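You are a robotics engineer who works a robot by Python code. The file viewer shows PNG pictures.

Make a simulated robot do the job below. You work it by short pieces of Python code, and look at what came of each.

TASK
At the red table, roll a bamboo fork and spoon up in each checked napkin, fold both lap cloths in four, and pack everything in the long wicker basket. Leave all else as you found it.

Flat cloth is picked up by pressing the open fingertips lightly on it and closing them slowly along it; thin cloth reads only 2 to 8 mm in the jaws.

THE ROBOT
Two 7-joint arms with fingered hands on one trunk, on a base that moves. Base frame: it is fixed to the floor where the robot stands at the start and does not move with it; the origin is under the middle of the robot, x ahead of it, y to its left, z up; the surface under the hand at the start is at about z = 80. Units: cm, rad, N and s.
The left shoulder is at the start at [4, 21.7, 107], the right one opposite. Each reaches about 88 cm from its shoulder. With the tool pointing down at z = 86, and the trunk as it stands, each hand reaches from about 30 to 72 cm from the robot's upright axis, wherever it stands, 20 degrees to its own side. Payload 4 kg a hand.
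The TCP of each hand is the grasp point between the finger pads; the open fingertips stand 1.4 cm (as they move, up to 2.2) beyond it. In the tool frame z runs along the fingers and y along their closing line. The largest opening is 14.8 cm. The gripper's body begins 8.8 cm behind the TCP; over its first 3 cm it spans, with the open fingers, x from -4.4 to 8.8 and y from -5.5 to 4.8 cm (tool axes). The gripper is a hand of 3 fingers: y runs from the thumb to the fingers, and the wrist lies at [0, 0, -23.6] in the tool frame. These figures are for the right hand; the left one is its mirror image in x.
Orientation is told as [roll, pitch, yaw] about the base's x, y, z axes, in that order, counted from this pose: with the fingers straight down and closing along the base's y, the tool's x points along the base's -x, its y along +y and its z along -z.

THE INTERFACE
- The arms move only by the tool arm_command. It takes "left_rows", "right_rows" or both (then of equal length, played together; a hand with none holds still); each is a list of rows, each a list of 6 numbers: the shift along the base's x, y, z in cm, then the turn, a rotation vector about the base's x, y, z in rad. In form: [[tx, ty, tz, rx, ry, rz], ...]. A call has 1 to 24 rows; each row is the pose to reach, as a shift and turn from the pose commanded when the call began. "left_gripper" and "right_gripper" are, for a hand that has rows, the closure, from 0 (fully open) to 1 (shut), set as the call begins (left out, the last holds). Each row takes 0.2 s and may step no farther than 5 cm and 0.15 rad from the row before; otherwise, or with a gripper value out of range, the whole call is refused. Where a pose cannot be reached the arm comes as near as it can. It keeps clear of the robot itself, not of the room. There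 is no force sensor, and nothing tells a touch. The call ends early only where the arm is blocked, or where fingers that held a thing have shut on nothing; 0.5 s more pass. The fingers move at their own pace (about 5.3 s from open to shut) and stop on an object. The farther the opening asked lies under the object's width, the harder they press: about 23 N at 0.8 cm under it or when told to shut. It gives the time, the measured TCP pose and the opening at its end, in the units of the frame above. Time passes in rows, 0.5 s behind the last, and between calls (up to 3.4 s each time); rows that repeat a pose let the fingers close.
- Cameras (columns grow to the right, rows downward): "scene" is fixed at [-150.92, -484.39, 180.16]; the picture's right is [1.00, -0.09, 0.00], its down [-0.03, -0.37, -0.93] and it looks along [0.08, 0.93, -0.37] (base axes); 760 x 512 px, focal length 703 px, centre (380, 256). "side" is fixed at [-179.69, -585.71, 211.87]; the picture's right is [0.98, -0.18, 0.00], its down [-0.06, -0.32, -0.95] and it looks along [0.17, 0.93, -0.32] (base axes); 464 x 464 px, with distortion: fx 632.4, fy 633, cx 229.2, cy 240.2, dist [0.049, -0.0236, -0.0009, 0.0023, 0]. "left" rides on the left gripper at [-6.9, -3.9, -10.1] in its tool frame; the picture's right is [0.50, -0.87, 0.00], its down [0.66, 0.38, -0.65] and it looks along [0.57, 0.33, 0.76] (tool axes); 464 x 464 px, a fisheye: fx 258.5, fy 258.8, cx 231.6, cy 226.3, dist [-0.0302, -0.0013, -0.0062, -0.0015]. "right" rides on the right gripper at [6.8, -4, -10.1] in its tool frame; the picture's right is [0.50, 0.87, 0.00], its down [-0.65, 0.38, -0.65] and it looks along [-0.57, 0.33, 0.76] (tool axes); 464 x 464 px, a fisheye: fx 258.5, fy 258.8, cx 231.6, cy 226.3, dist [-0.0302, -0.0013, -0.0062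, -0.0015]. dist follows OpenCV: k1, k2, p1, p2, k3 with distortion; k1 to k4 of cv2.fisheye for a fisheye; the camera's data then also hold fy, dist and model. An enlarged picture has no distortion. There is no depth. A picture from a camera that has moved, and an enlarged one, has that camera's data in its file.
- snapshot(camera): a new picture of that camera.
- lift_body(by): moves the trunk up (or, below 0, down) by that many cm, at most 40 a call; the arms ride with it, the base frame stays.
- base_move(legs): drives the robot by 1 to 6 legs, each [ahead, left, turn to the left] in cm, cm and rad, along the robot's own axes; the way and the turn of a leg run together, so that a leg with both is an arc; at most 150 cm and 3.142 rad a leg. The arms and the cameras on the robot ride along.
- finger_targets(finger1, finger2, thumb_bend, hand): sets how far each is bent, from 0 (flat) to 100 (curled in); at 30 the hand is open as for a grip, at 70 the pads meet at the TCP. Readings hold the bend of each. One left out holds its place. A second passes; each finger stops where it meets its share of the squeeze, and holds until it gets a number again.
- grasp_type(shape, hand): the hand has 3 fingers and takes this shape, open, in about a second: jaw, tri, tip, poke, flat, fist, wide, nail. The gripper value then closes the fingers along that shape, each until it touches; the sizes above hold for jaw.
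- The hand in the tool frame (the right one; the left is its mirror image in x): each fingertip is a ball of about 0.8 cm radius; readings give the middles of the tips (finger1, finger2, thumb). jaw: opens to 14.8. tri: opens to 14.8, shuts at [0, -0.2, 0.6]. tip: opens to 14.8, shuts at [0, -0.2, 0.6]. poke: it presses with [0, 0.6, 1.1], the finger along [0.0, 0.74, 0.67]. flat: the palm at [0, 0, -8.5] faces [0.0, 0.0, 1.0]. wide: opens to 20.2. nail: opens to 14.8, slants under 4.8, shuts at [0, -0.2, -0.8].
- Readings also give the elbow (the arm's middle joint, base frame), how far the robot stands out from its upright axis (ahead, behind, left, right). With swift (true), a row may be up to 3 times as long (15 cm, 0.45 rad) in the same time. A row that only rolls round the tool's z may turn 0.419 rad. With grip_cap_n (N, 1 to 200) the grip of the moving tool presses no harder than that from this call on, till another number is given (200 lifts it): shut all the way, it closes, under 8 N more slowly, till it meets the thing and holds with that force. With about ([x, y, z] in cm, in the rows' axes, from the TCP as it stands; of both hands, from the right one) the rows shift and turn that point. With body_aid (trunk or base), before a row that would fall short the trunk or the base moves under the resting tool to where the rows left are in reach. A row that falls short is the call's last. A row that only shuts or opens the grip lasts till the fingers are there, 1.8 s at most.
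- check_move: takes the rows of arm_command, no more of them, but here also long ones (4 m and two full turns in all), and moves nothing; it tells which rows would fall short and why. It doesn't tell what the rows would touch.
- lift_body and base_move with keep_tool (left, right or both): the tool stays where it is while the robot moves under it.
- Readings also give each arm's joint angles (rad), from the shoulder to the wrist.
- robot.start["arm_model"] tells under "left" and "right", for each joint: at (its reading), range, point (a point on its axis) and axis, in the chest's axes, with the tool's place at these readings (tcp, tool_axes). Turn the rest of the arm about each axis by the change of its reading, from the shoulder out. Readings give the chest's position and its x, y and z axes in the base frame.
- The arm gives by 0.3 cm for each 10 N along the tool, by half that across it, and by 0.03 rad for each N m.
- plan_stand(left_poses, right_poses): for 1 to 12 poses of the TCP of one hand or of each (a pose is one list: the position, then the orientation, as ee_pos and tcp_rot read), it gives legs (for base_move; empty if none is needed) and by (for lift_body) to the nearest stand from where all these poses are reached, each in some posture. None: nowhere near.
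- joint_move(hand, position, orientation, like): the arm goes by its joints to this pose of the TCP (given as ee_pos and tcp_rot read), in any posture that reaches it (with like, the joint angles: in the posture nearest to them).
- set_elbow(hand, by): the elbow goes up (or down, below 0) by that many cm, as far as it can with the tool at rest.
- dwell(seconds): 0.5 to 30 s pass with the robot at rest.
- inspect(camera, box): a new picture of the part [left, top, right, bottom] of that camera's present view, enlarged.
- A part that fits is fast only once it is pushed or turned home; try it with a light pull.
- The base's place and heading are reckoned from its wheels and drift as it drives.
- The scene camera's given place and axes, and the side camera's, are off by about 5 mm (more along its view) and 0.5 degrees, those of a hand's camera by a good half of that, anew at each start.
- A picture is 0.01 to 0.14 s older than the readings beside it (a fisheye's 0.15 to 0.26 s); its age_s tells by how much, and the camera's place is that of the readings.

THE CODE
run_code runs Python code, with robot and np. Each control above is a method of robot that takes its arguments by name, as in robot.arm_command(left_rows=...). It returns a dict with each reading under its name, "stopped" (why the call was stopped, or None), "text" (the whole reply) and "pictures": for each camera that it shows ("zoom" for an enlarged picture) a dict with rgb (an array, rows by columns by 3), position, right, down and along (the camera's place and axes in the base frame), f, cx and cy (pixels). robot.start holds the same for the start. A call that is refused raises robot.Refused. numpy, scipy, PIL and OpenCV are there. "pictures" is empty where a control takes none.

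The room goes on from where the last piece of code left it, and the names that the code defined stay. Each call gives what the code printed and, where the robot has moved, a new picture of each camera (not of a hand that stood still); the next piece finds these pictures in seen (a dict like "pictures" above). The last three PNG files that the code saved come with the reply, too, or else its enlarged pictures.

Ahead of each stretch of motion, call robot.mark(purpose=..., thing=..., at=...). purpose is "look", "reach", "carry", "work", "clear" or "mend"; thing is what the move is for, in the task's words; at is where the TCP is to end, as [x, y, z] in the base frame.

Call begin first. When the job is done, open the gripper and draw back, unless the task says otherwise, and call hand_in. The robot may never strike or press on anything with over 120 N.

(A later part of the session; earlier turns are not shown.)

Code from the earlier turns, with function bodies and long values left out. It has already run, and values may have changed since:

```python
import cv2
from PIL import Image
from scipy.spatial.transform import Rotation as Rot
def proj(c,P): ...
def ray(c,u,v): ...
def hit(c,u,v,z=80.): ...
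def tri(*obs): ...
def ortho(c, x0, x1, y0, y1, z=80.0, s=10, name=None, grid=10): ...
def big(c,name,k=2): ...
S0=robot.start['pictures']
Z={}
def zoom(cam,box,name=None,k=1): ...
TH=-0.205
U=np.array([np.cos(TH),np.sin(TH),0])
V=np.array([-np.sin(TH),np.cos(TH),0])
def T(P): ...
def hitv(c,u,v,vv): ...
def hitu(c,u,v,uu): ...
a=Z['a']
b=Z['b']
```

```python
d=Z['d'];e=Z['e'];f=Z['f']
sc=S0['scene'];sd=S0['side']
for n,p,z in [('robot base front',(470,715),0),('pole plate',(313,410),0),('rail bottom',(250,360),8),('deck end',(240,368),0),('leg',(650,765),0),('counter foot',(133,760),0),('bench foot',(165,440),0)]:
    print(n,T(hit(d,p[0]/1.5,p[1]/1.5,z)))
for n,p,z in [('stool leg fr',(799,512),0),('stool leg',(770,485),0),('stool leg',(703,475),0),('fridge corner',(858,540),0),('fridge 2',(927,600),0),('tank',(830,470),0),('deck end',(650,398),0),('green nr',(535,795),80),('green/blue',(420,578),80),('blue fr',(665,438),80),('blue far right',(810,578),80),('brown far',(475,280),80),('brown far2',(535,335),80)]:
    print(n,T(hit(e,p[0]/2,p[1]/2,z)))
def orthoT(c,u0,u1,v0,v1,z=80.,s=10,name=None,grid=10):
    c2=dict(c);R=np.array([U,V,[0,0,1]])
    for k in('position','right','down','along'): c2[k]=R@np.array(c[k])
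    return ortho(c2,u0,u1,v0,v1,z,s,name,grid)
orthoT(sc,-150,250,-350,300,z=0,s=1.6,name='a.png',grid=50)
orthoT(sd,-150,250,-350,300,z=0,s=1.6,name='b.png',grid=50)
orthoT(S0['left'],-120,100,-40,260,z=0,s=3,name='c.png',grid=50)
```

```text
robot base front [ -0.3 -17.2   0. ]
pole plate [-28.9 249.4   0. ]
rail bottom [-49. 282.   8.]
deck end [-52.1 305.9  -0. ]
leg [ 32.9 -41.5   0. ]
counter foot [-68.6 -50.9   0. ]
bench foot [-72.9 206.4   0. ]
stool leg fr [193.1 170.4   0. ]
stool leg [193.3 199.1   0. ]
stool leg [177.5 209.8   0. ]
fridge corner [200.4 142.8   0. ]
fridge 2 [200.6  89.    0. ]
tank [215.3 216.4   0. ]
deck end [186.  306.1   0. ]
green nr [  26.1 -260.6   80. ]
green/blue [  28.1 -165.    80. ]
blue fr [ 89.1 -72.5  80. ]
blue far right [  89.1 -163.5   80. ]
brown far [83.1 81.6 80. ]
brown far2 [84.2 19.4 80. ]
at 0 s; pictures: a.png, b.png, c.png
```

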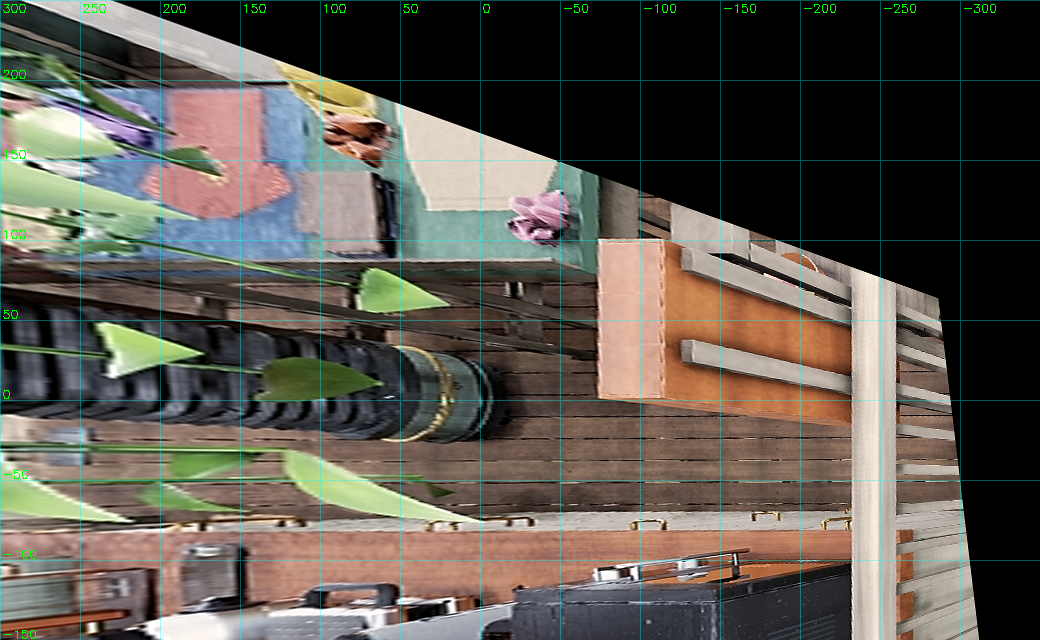

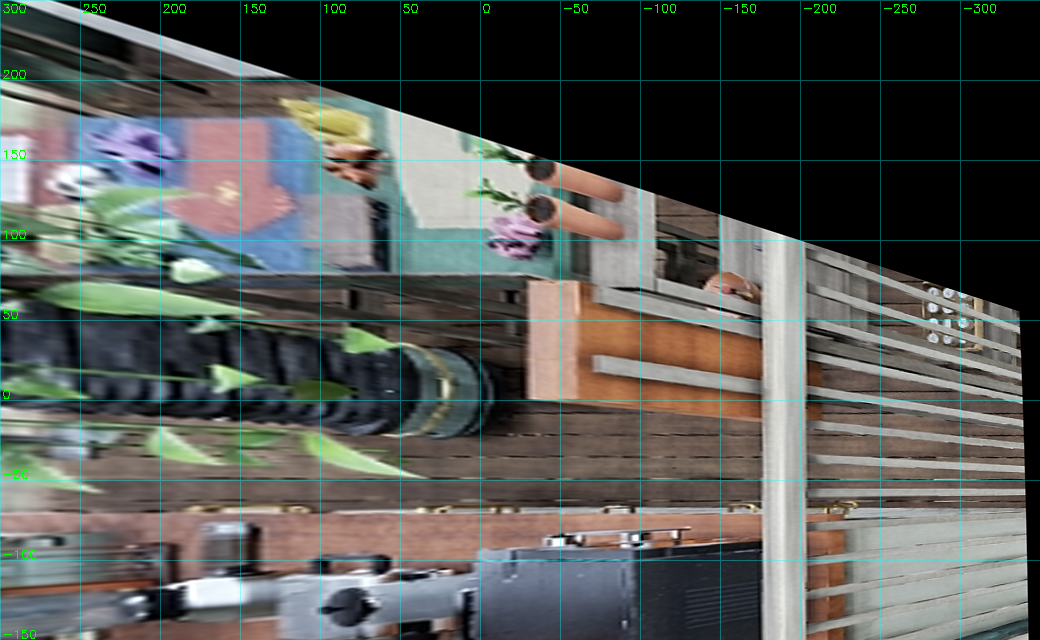

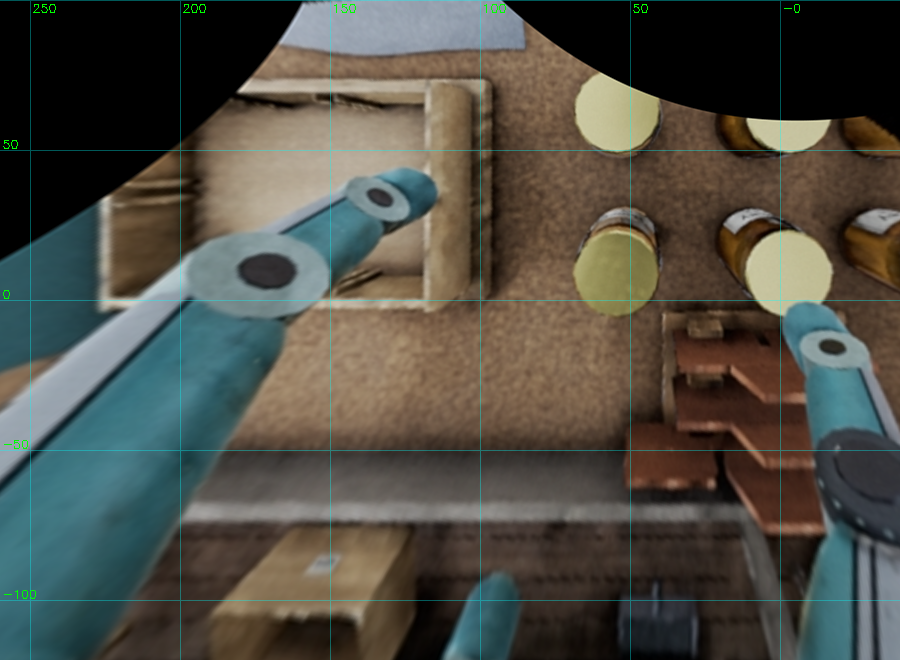

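```python
R0=np.diag([-1.,1,-1])
def Rx(a): return Rot.from_rotvec([a,0,0]).as_matrix()
def Ry(a): return Rot.from_rotvec([0,a,0]).as_matrix()
def Rz(a): return Rot.from_rotvec([0,0,a]).as_matrix()
def rpy2R(r): return Rot.from_euler('xyz',r).as_matrix()@R0
def R2rpy(R): return Rot.from_matrix(R@R0).as_euler('xyz')
ST=dict(robot.start);CMD={}
def sync(h=None):
    for k in ([h] if h else ['left','right']): CMD[k]=(np.array(ST[k+'_ee_pos'],float),rpy2R(ST[k+'_tcp_rot']))
sync()
PIC=dict(robot.start['pictures'])
def upd(r):
    for k,v in r.items():
        if k!='pictures': ST[k]=v
    PIC.update(r.get('pictures',{}))
    if r.get('stopped'): print('STOPPED:',r['stopped'])
    return r
def slerp(Ra,Rb,t): return Rot.from_rotvec(Rot.from_matrix(Rb@Ra.T).as_rotvec()*t).as_matrix()@Ra
def ang(Ra,Rb): return np.linalg.norm(Rot.from_matrix(Rb@Ra.T).as_rotvec())
def rows_of(h,poses):
    p0,Ra=CMD[h]
    return [list(map(float,np.r_[p-p0,Rot.from_matrix(R@Ra.T).as_rotvec()])) for p,R in poses]
def seg(a,b,n): return [(a[0]+(b[0]-a[0])*(i+1)/n,slerp(a[1],b[1],(i+1)/n)) for i in range(n)]
def nseg(a,b,st=4.,sr=.13): return max(1,int(np.ceil(max(np.linalg.norm(b[0]-a[0])/st,ang(a[1],b[1])/sr)-1e-6)))
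def path(h,wps,st=4.,sr=.13):
    out=[];a=CMD[h]
    for w in wps:
        b=(np.array(w[0],float),w[1] if w[1] is not None else a[1])
        out+=seg(a,b,nseg(a,b,w[2] if len(w)>2 else st,sr));a=b
    return out
def check(**kw):
    r=robot.check_move(**{h+'_rows':rows_of(h,p) for h,p in kw.items()});return r
AM=robot.start['arm_model']
def fk(h,q,chest=None):
    m=AM[h];M=np.eye(4);pts=[]
    for i in range(7):
        p=np.array(m['point'][i]);ax=np.array(m['axis'][i]);ax=ax/np.linalg.norm(ax)
        pts.append(M[:3,:3]@p+M[:3,3])
        R=Rot.from_rotvec(ax*(q[i]-m['at'][i])).as_matrix();A=np.eye(4);A[:3,:3]=R;A[:3,3]=p-R@p;M=M@A
    pts.append(M[:3,:3]@np.array(m['tcp'])+M[:3,3]);Rt=M[:3,:3]@np.array(m['tool_axes']).T
    cp,ca=chest if chest is not None else (np.array(ST['chest position']),np.array(ST['chest axes']).T)
    return np.array(pts)@ca.T+cp,ca@Rt
print([T(p) for p in fk('right',ST['right_joint angles'])[0]])
RT=Rz(TH)
def W(u,v,z): return U*u+V*v+np.array([0,0,z])
Rr=RT@Ry(-1.45)@RT.T@CMD['right'][1]
tgt=W(47,-13,98)+Rr[:,2]*23.6
print(T(tgt))
r=check(right=[(tgt,Rr)]);print(r)
```

```text
[array([  6.9, -13.5, 107. ]), array([  8.3, -20.4, 107. ]), array([ 17.9, -25.5, 105.3]), array([ 41.6, -34.9, 102. ]), array([ 47.8, -27.9, 103.1]), array([ 54.9, -10.7, 106.3]), array([ 54.9, -10.7, 100.8]), array([ 54.9, -10.7,  82.7])]
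[ 70.4 -13.   95.1]
{'stopped': None, 'text': 'right hand would fall short: row 1 (row 1: joint 5, 7 at its end (1 is at the shoulder); short by 6.8 cm and 0.506 rad; another posture of the arm reaches the last pose; with body_aid the robot looks for a place from which the rows are in reach)\nright fingertips at the last pose, as now bent (base frame): [[66.4, -24.5, 87.3], [68.6, -22.0, 101.1], [65.4, -35.1, 96.7]]', 'right hand would fall short': 'row 1 (row 1: joint 5, 7 at its end (1 is at the shoulder); short by 6.8 cm and 0.506 rad; another posture of the arm reaches the last pose; with body_aid the robot looks for a place from which the rows are in reach)', 'right fingertips at the last pose, as now bent (base frame)': [[66.4, -24.5, 87.3], [68.6, -22.0, 101.1], [65.4, -35.1, 96.7]], 'pictures': {}}
at 0 s; pictures: scene, side
```

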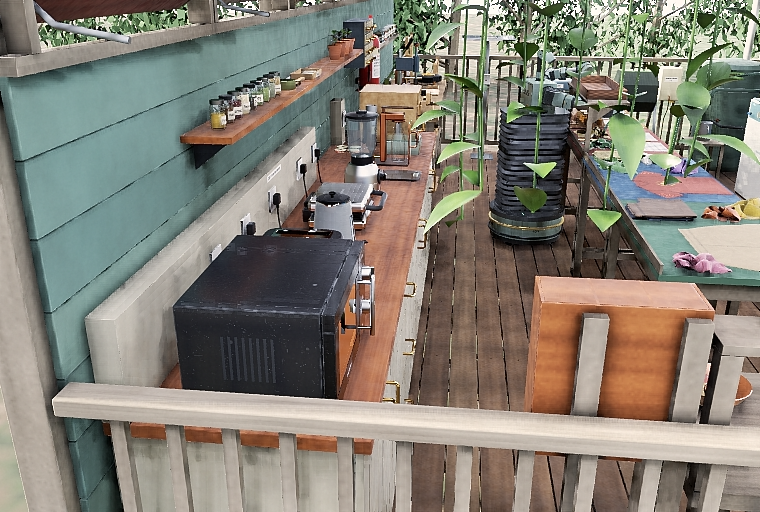

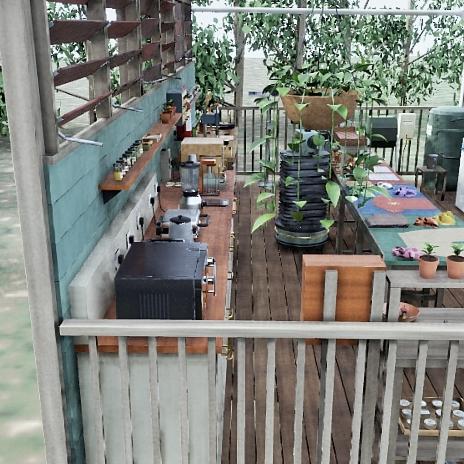

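```python
def tilt(dirang,t):  # world rotation which swings the down-pointing fingers toward table-direction dirang
    d=RT@np.array([np.cos(dirang),np.sin(dirang),0]);ax=np.cross([0,0,-1],d);return Rot.from_rotvec(ax*t).as_matrix()
def ck(**kw):
    r=check(**kw);return [l for l in r['text'].split('\n') if 'fingertips' not in l]
HANDPTS=np.array([[7.1,4.1,.6],[-7.1,4.1,.6],[0,-8.2,.6],[6.8,-4,-10.1],[0,0,-23.6]])
for da in (.5,.7,.9):
  for t in (1.2,1.35):
    Rr=tilt(da,t)@CMD['right'][1];w=W(48,-20,100.5);tgt=w+Rr[:,2]*23.6
    print(da,t,T(tgt),[T(tgt+Rr@p) for p in HANDPTS[:4]],ck(right=path('right',[(tgt,Rr)])))
pl,Rl=CMD['left']
for yaw in (1.5,2.3,2.8):
    Rl2=Rz(yaw)@Rl
    print(yaw,ck(left=path('left',[(np.array([42,28,104.]),Rl2)])))
```

```text
0.5 1.2 [67.3 -9.5 91.9] [array([63.1, -4.9, 86.5]), array([69.4, -6.2, 99.1]), array([ 70.8, -16.5,  89.5]), array([ 57.5, -16.9,  88.4])] ['right hand would fall short: row 10 (row 10: joint 5 at its end (1 is at the shoulder); short by 1.1 cm and 0.087 rad; another posture of the arm reaches the last pose; with body_aid the robot looks for a place from which the rows are in reach)']
0.5 1.35 [68.2 -9.  95.3] [array([64.7, -4. , 89.7]), array([ 69.4,  -6.2, 102.9]), array([ 72. , -15.8,  92.8]), array([ 59. , -16.1,  90. ])] ['right hand would fall short: row 10, 11 (row 10: joint 5 at its end (1 is at the shoulder); short by 1.2 cm and 0.087 rad; another posture of the arm reaches the last pose; with body_aid the robot looks for a place from which the rows are in reach)']
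0.7 1.2 [64.8 -5.8 91.9] [array([59.5, -1.1, 87.7]), array([67.4, -3.4, 99.3]), array([ 68.8, -11.9,  88.1]), array([ 55.6, -14. ,  88.2])] ['every row is in reach']
0.7 1.35 [65.6 -5.2 95.3] [array([60.8, -0.1, 91. ]), array([ 67.3,  -3.4, 103.2]), array([ 70. , -10.8,  91.4]), array([ 56.9, -12.9,  89.8])] ['every row is in reach']
0.9 1.2 [61.6 -2.8 91.9] [array([55.3,  1.6, 89.1]), array([64.9, -0.9, 99.2]), array([65.7, -7.7, 86.8]), array([ 53. , -11.6,  88.3])] ['every row is in reach']
0.9 1.35 [62.3 -1.9 95.3] [array([56.2,  2.8, 92.4]), array([ 64.9,  -1. , 103. ]), array([66.9, -6.3, 90. ]), array([ 54.1, -10.2,  89.9])] ['every row is in reach']
1.5 ['every row is in reach']
2.3 ['every row is in reach']
2.8 ['every row is in reach']
at 0 s; pictures: scene, side
```

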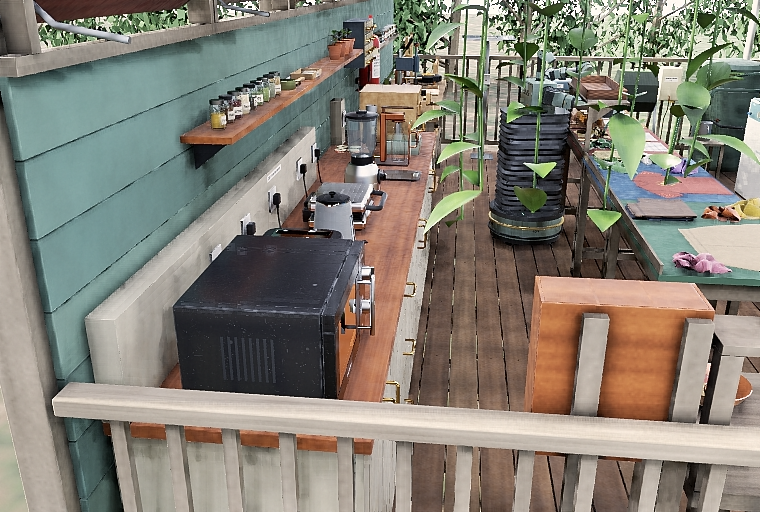

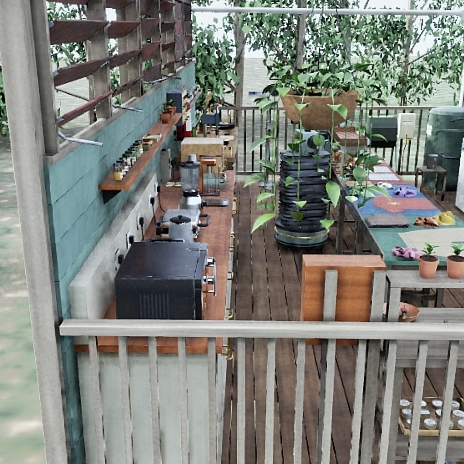

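```python
def move(left=None,right=None,lg=None,rg=None,**kw):
    P={h:list(p) for h,p in(('left',left),('right',right)) if p is not None}
    n=max(len(p) for p in P.values())
    for h in P: P[h]+= [P[h][-1]]*(n-len(P[h]))
    nch=int(np.ceil(n/24));sz=int(np.ceil(n/nch))
    for i in range(0,n,sz):
        a={h+'_rows':rows_of(h,P[h][i:i+sz]) for h in P}
        if i==0:
            if lg is not None:a['left_gripper']=float(lg)
            if rg is not None:a['right_gripper']=float(rg)
        r=upd(robot.arm_command(**a,**kw))
        for h in P: CMD[h]=(np.array(P[h][i:i+sz][-1][0]),P[h][i:i+sz][-1][1])
        extra=[l for l in r['text'].split('\n') if 'short' in l or 'block' in l]
        if extra: print(extra)
        if r.get('stopped'):
            for h in P: sync(h)
            break
    for h in P: rep(h)
    return r
def rep(h):
    p=np.array(ST[h+'_ee_pos']);R=rpy2R(ST[h+'_tcp_rot'])
    print(h,'tcp',T(p),'err',(p-CMD[h][0]).round(2),round(ang(R,CMD[h][1]),3),'w',ST[h+'_width'],'elbow',T(ST[h+'_elbow']),'q',ST[h+'_joint angles'])
def mark(p,t,at): robot.mark(purpose=p,thing=t,at=[float(x) for x in at])
p0,Ra=CMD['right'];w0=p0-Ra[:,2]*23.6;w0T=T(w0)
pr=[]
for i in range(1,13):
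    s=i/12;t=1.3*s;R=tilt(.8,t)@Ra
    wz=np.interp(t,[0,.2,.5,1.3],[w0[2],107.2,107.2,100.5])
    w=W(w0T[0]-1*s,w0T[1]-9*s,wz);pr.append((w+R[:,2]*23.6,R))
print([round(min((p+R@q)[2] for q in HANDPTS[:3])-.8,1) for p,R in pr])
pl=seg(CMD['left'],(np.array([44,36,104.]),Rz(1.7)@CMD['left'][1]),12)
print(ck(left=pl,right=pr))
mark('clear','shelf over the red table',pr[-1][0])
r=move(left=pl,right=pr)
big(PIC['right'],'a.png')
zoom('scene',[520,50,670,150],'b.png')
```

```text
[np.float64(81.4), np.float64(81.8), np.float64(82.0), np.float64(82.5), np.float64(82.9), np.float64(83.1), np.float64(83.5), np.float64(84.1), np.float64(85.0), np.float64(86.1), np.float64(87.3), np.float64(88.8)]
['every row is in reach']
left tcp [ 35.7  44.2 104. ] err [-0.09  0.    0.  ] 0.004 w 14.8 elbow [ 12.2  55.  116.5] q [2.032, 1.03, -1.539, 1.723, -2.271, 2.534, -0.124]
right tcp [69.9 -3.3 94.2] err [-0.1  -0.03  0.03] 0.003 w 14.8 elbow [ 35.4 -36.1  87.8] q [0.794, 0.648, -0.511, 1.761, -2.429, 0.949, 1.937]
at 4 s; pictures: scene, right, left, side, a.png, b.png
```

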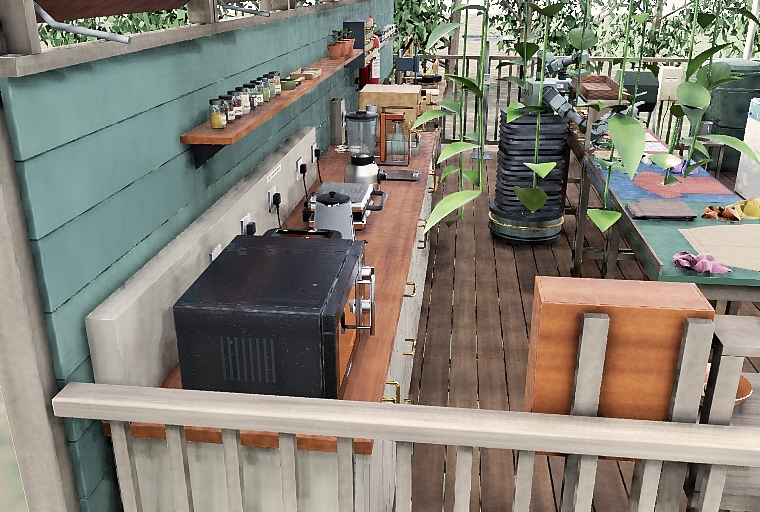

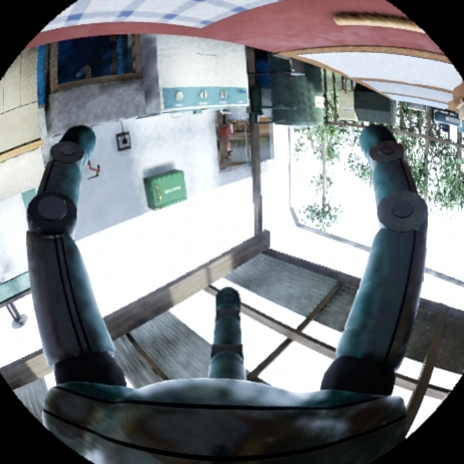

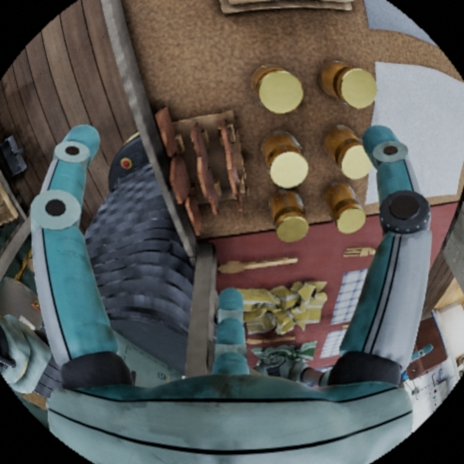

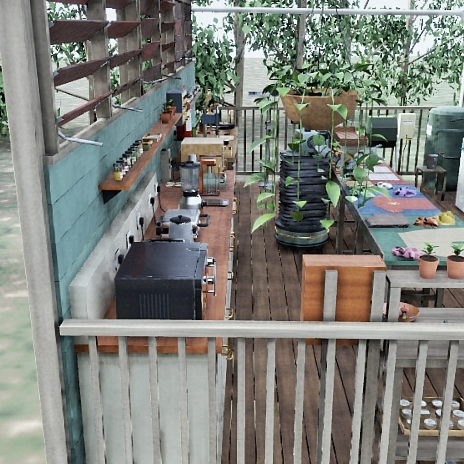

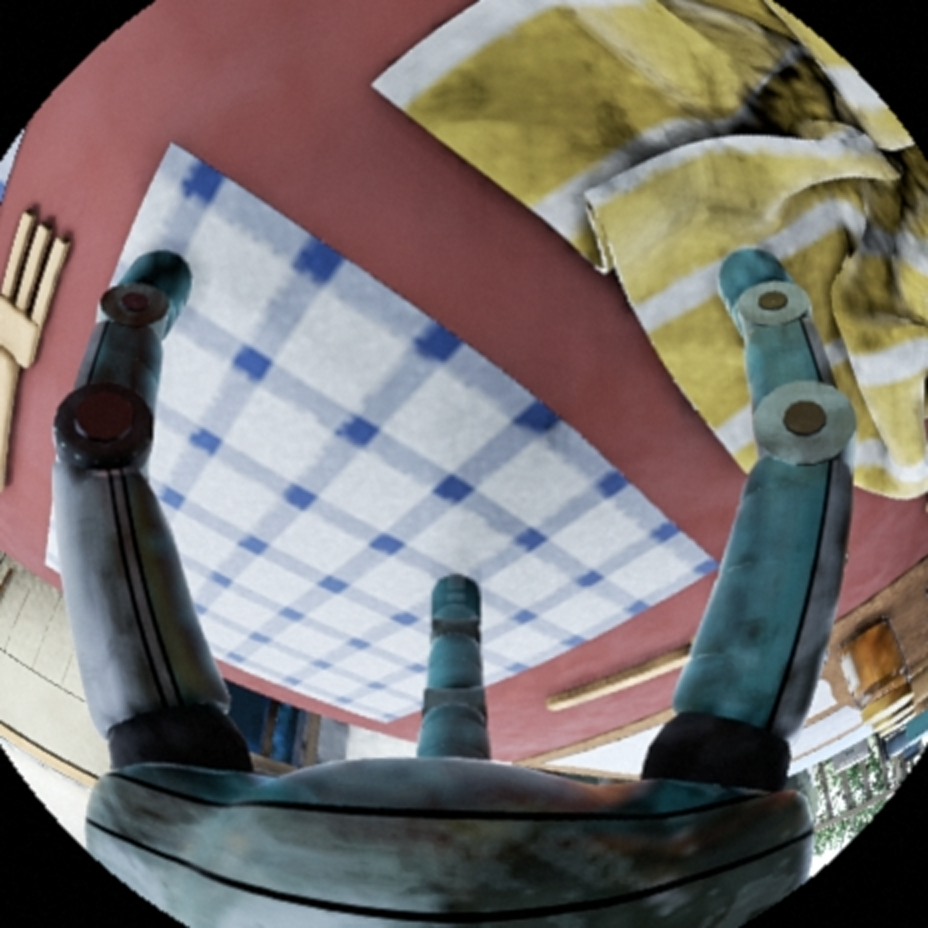

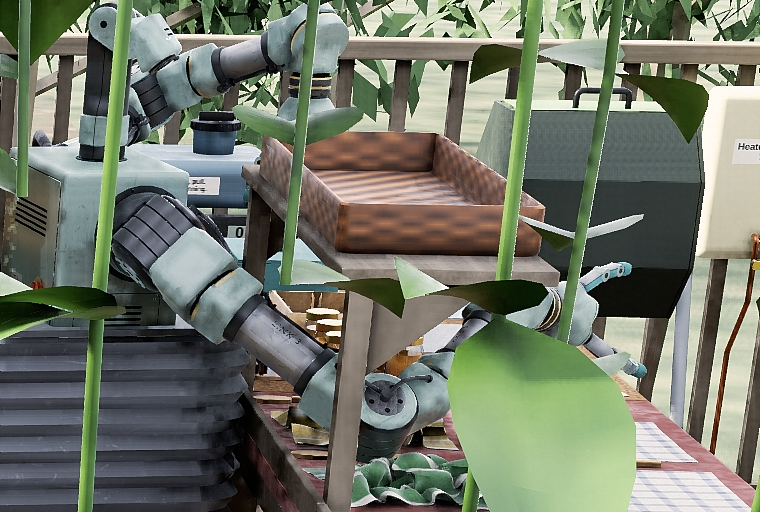

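```python
def snap(c):
    r=robot.snapshot(camera=c);PIC[c]=r['pictures'][c];return PIC[c]
L1=seen['left']
orthoT(L1,10,90,-70,30,name='a.png',s=9)
mark('clear','back rail of the red table',CMD['right'][0])
r=upd(robot.set_elbow(hand='right',by=11));rep('right');print(ST['chest position'],ST['stands out'])
zoom('scene',[520,50,670,150],'b.png')
```

```text
right tcp [69.9 -3.3 94.1] err [-0.09  0.   -0.03] 0.002 w 14.8 elbow [ 36.9 -41.7  98.4] q [1.182, 0.892, -1.201, 1.761, -2.436, 0.499, 2.569]
[0.22, 0.01, 106.94] [72.0, 28.0, 58.0, 56.0]
at 6 s; pictures: scene, side, a.png, b.png
```

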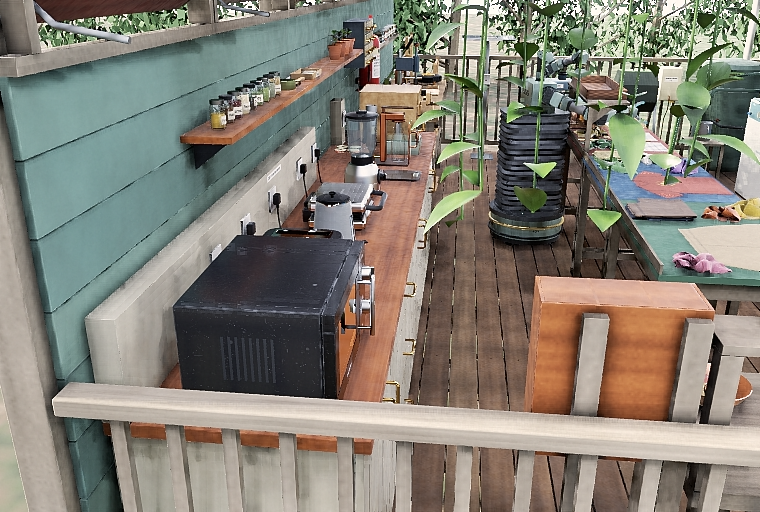

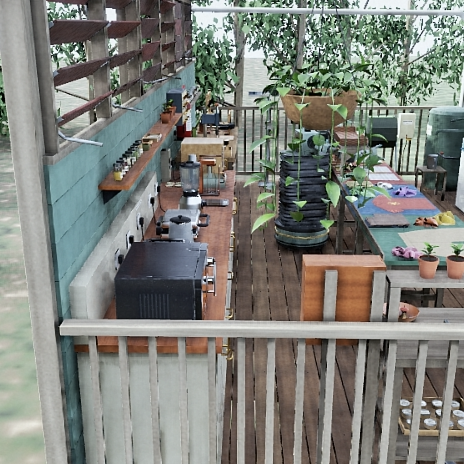

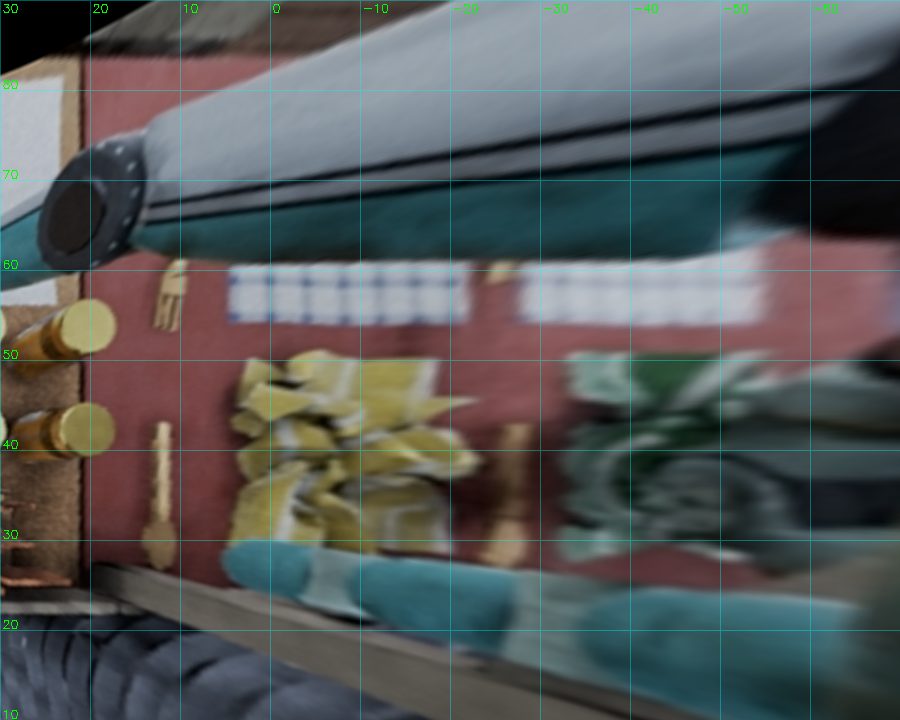

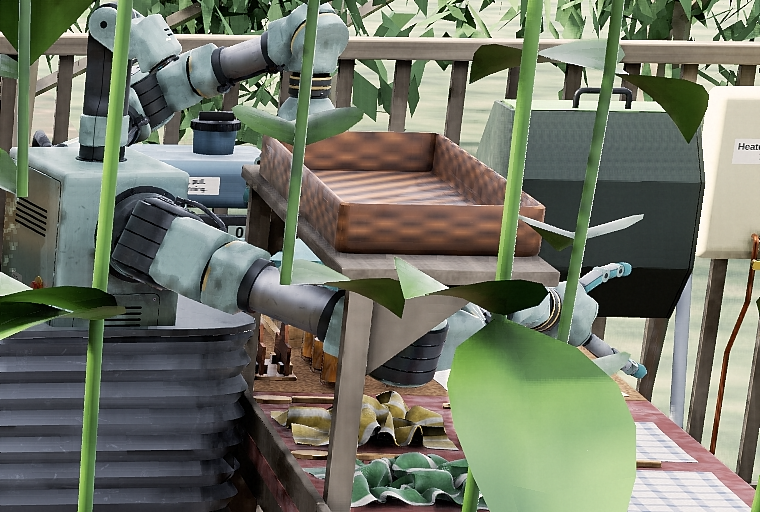

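```python
def drive(legs,**kw):
    r=upd(robot.base_move(legs=[list(map(float,l)) for l in legs],**kw));sync()
    x,y,h=ST['robot x, y, heading'];print('base',T([x,y,0]),'head',round(h-TH,3),'out',ST['stands out']);return r
mark('clear','shelf over the red table',CMD['right'][0]-30*U)
drive([[-29.4,6.1,0]]);rep('right');rep('left')
zoom('scene',[470,40,650,160],'b.png')
big(snap('left'),'a.png')
```

```text
base [-29.9  -0.1   0. ] head 0.207 out [72.0, 28.0, 58.0, 56.0]
right tcp [40.  -3.5 94.2] err [0. 0. 0.] 0.0 w 14.8 elbow [  7.1 -41.9  98.4] q [1.183, 0.892, -1.201, 1.761, -2.435, 0.501, 2.567]
left tcp [  5.7  44.  104. ] err [0. 0. 0.] 0.0 w 14.8 elbow [-17.8  54.8 116.5] q [2.033, 1.03, -1.541, 1.723, -2.271, 2.536, -0.126]
at 8 s; pictures: scene, right, left, side, b.png, a.png
```

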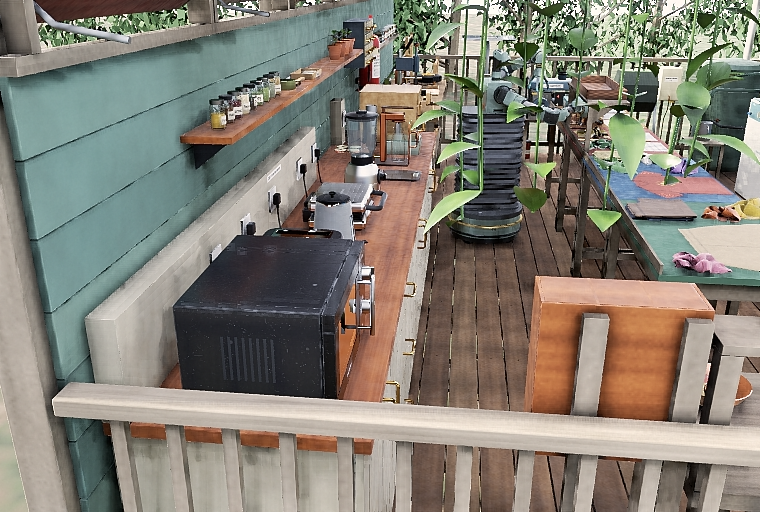

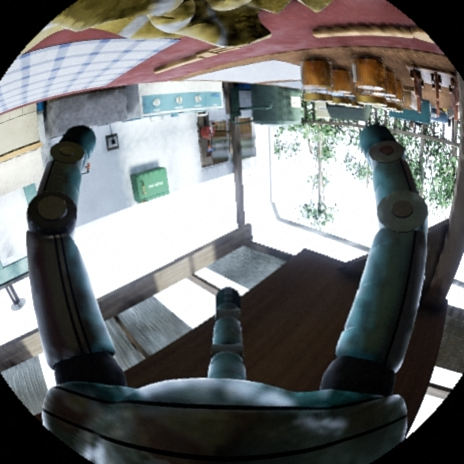

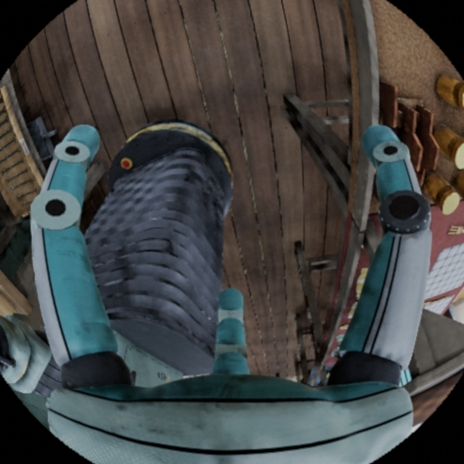

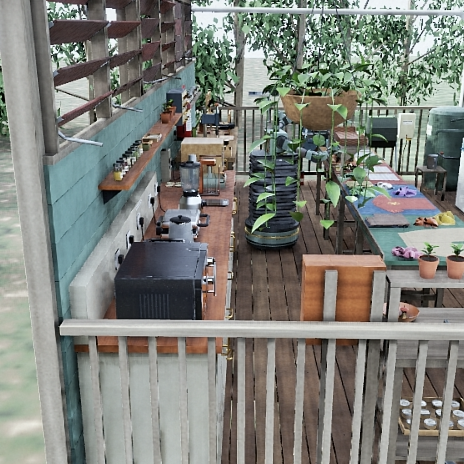

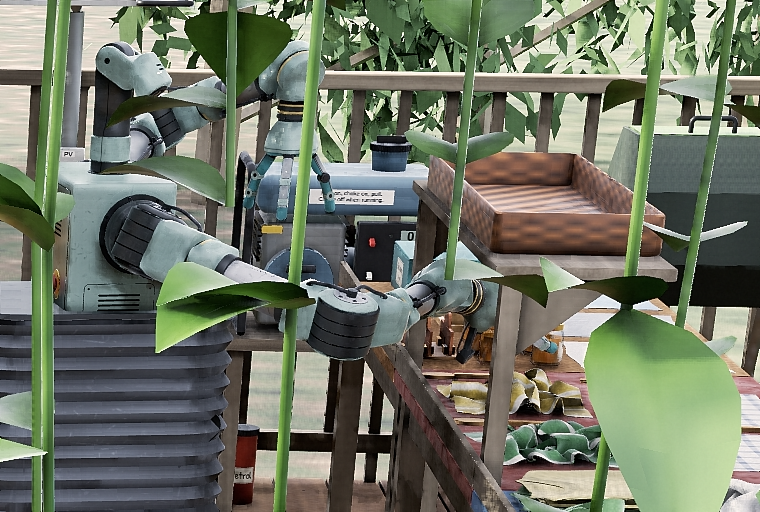

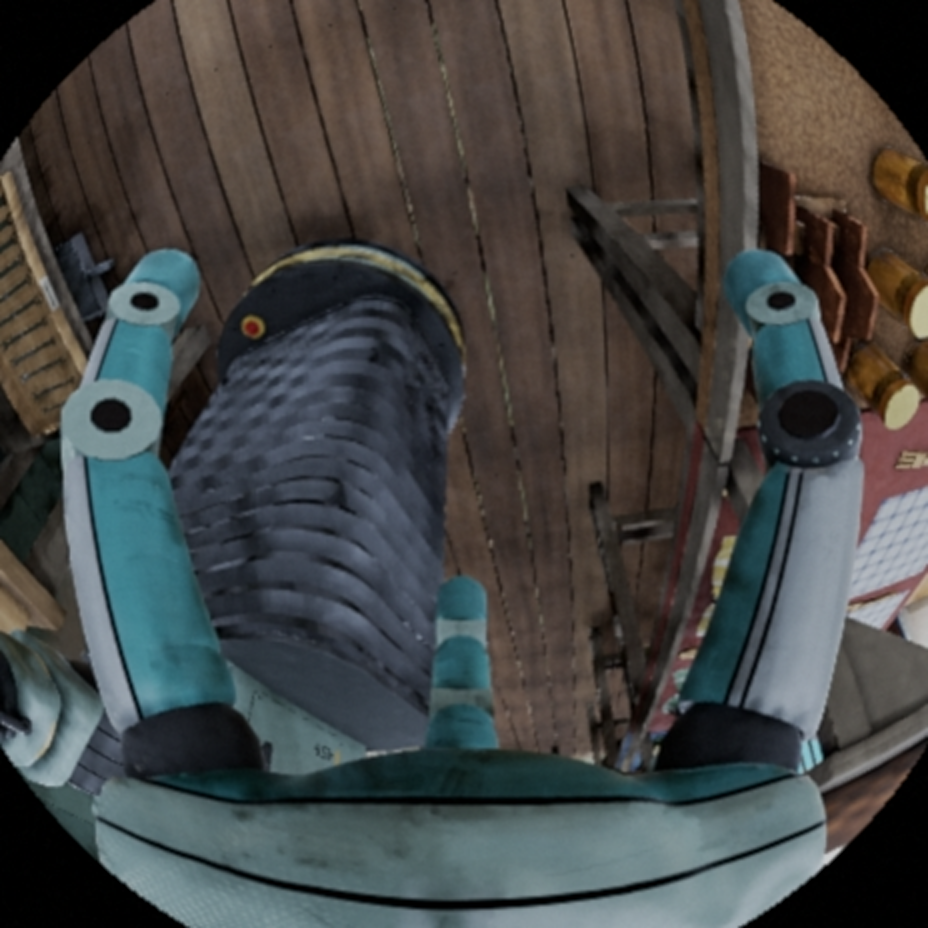

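```python
Z['g']=zoom('scene',[505,110,605,210],'a.png',1.5)
Z['h']=zoom('side',[285,120,375,230],'b.png',2)
Z['i']=zoom('scene',[380,20,520,200],'c.png',1.5)
```

```text
at 8 s; pictures: a.png, b.png, c.png
```

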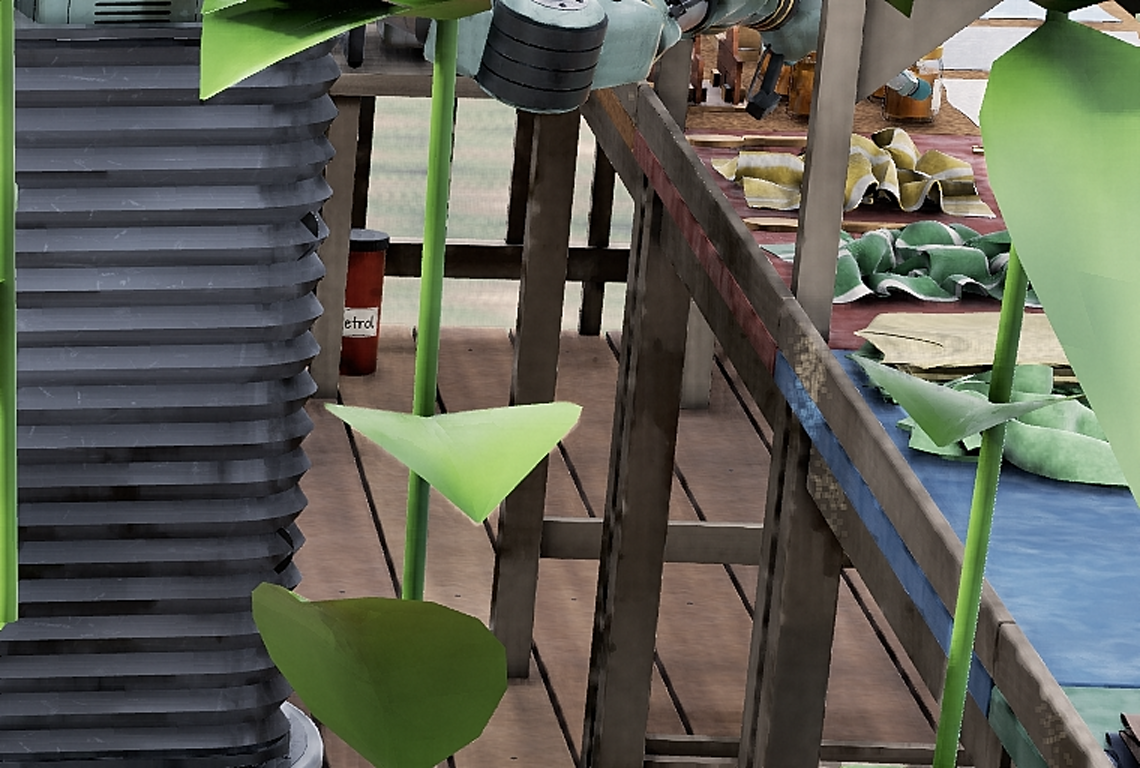

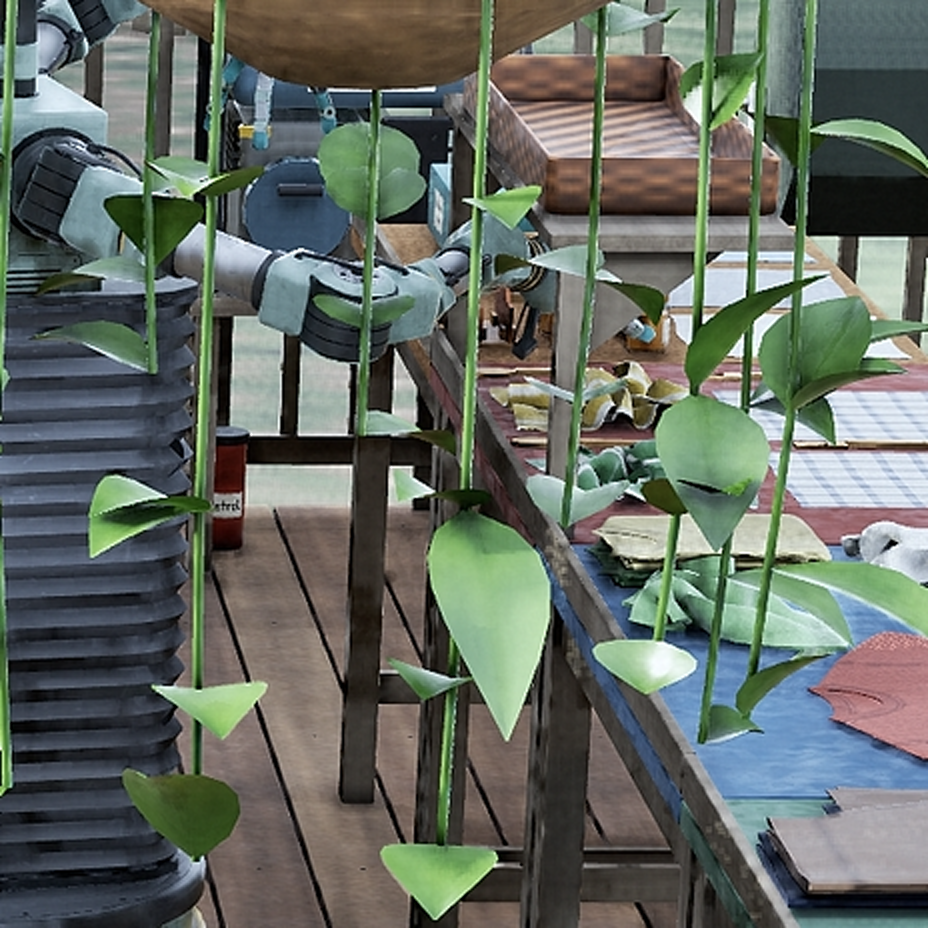

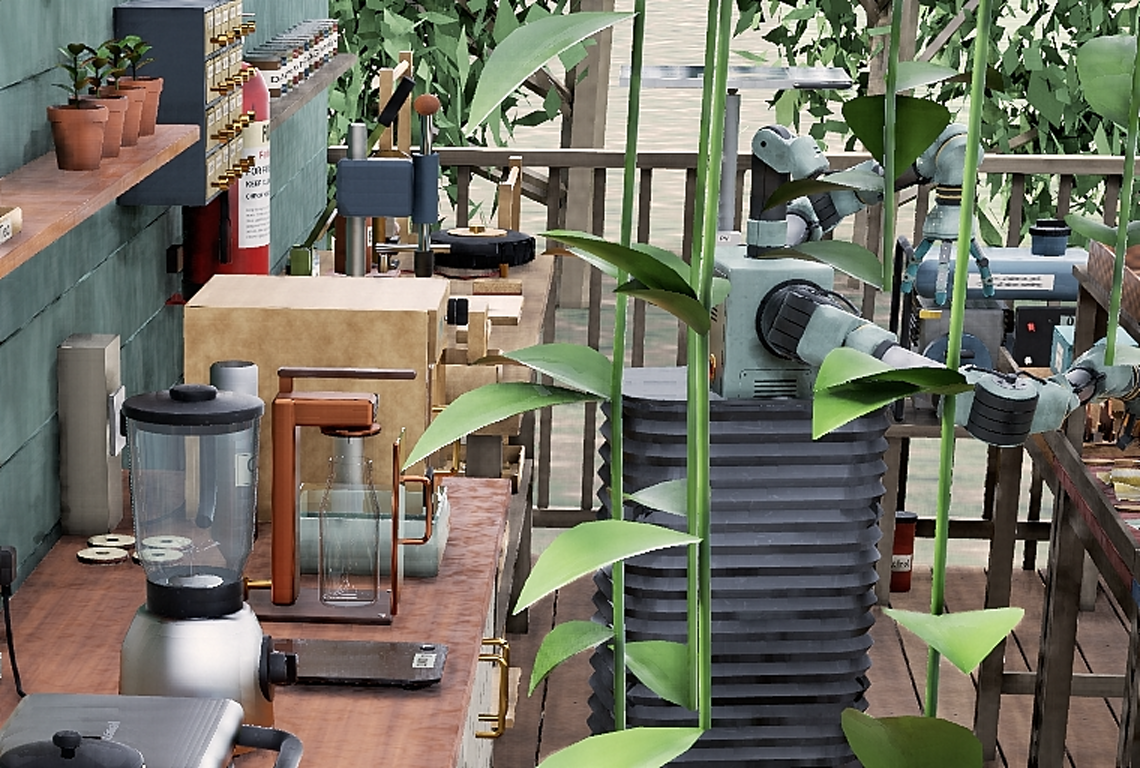

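```python
g=Z['g'];h=Z['h']
for n,p in [('gen leg1',(325,398)),('gen leg2',(695,408)),('petrol',(358,375)),('brown leg',(510,678))]: print(n,T(hit(g,p[0]/1.5,p[1]/1.5,0)))
print('brown leg',T(hit(h,357/2,803/2,0)), 'brown corner',T(hit(h,352/2,232/2,80)))
Ra=np.array(rpy2R([0,0,0]))
p0,Rn=CMD['right']
pr=path('right',[(W(19,-8,96.5),Rn),(W(9,-12,100),tilt(.6,.35)@Ra)])
pl=seg(CMD['left'],(W(3,22,103),tilt(.4,.35)@Rz(3.3)@Ra),len(pr))
print(len(pr),ck(left=pl,right=pr))
```

```text
gen leg1 [ 14.5 234.9   0. ]
gen leg2 [ 64.3 235.2   0. ]
petrol [ 20.  248.9   0. ]
brown leg [ 26.4 103.1   0. ]
brown leg [ 29.1 101.9   0. ] brown corner [24.5 98.5 80. ]
14 ['right hand would fall short: row 6, 7, 8, 9, 10, 11, 12, 13, 14 (row 6: joint 4 at its end (1 is at the shoulder); short by 1.8 cm and 0.0 rad; another posture of the arm reaches the last pose; with body_aid the robot looks for a place from which the rows are in reach)']
at 8 s; pictures: scene, side
```

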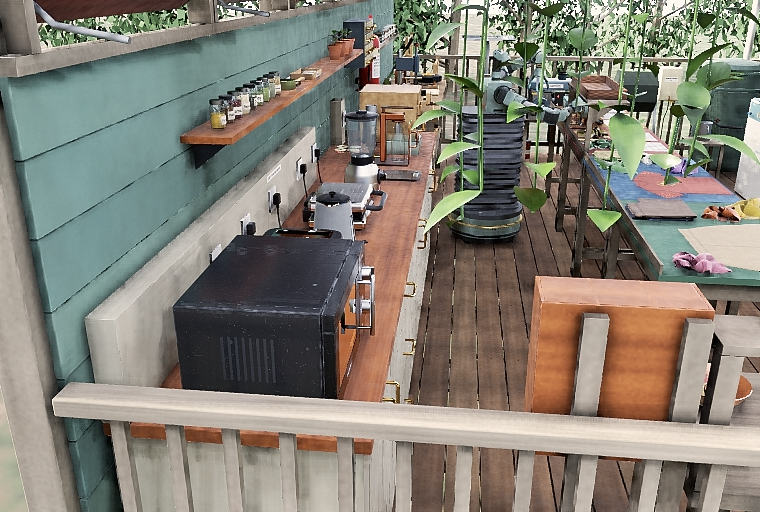

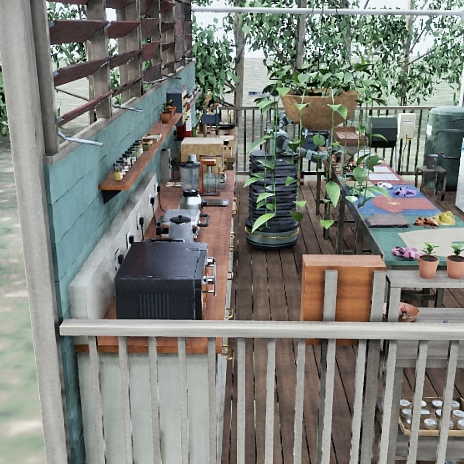

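```python
pr=path('right',[(W(27,-3,95.3),Rn),(W(12,-12,100),tilt(.6,.35)@Ra)])
pl=seg(CMD['left'],(W(7,24,103),tilt(.4,.35)@Rz(3.3)@Ra),len(pr))
c_=ck(left=pl,right=pr);print(len(pr),c_)
if c_==['every row is in reach']:
    mark('clear','shelf over the red table',pr[-1][0]);move(left=pl,right=pr);print(ST['stands out'])
```

```text
12 ['every row is in reach']
left tcp [  7.  24. 103.] err [ 0.01 -0.03  0.01] 0.004 w 14.8 elbow [ -5.9  47.1 117.1] q [1.876, 0.648, -1.241, 2.218, -2.342, 2.433, 2.368]
right tcp [ 12. -12. 100.] err [-0.02 -0.04 -0.01] 0.004 w 14.8 elbow [  7.9 -42.1 111. ] q [1.676, 0.901, -1.045, 2.363, -2.192, 2.234, 2.255]
[50.0, 28.0, 49.0, 56.0]
at 11 s; pictures: scene, right, left, side
```

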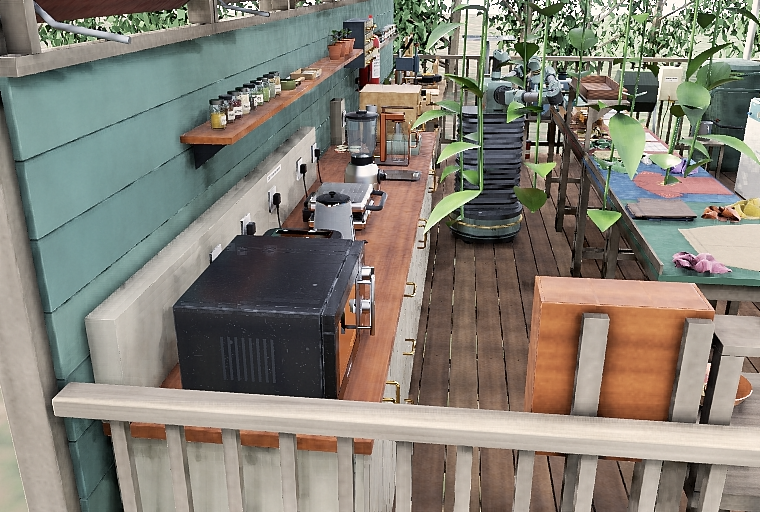

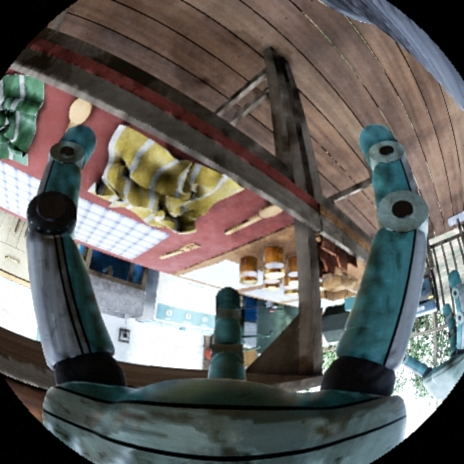

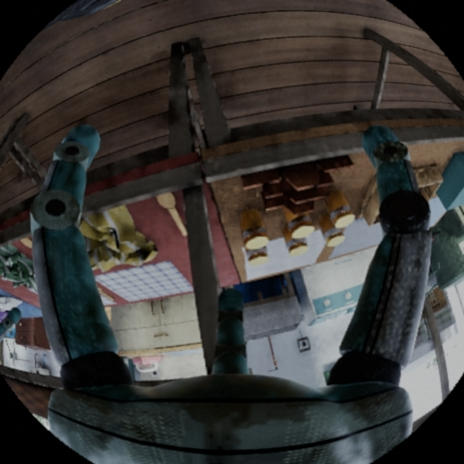

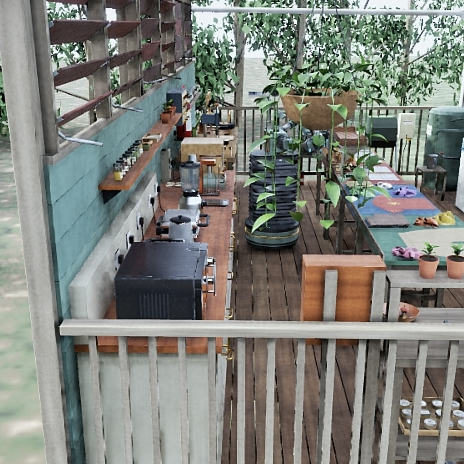

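```python
def leg_to(u,v,hd,frm=None):
    x,y,h=frm if frm is not None else ST['robot x, y, heading']
    d=W(u,v,0)[:2]-np.array([x,y]);dh=(hd+TH)-h;dh=(dh+np.pi)%(2*np.pi)-np.pi
    c,s=np.cos(h),np.sin(h);dl=np.array([c*d[0]+s*d[1],-s*d[0]+c*d[1]])
    if abs(dh)>1e-4:
        A=np.array([[np.sin(dh),-(1-np.cos(dh))],[1-np.cos(dh),np.sin(dh)]])/dh;dl=np.linalg.solve(A,dl)
    return [dl[0],dl[1],dh],(W(u,v,0)[0],W(u,v,0)[1],h+dh)
def legs_to(pts):
    out=[];f=None
    for p in pts: l,f=leg_to(*p,frm=f);out.append(l)
    return out
lg=legs_to([(-30,90,.207),(-20,165,-.3)]);print(np.round(lg,2))
mark('reach','red table, its open side',W(15,140,100))
drive(lg)
def flip(c,name,k=2): Image.fromarray(cv2.resize(c['rgb'][::-1,::-1],None,fx=k,fy=k,interpolation=cv2.INTER_CUBIC)).save(name)
flip(snap('left'),'a.png');flip(snap('right'),'b.png')
```

```text
[[18.38 88.18  0.  ]
 [ 6.57 76.2  -0.51]]
base [-21.1 162.9   0. ] head -0.298 out [50.0, 28.0, 48.0, 56.0]
at 20 s; pictures: scene, right, left, side, a.png, b.png
```

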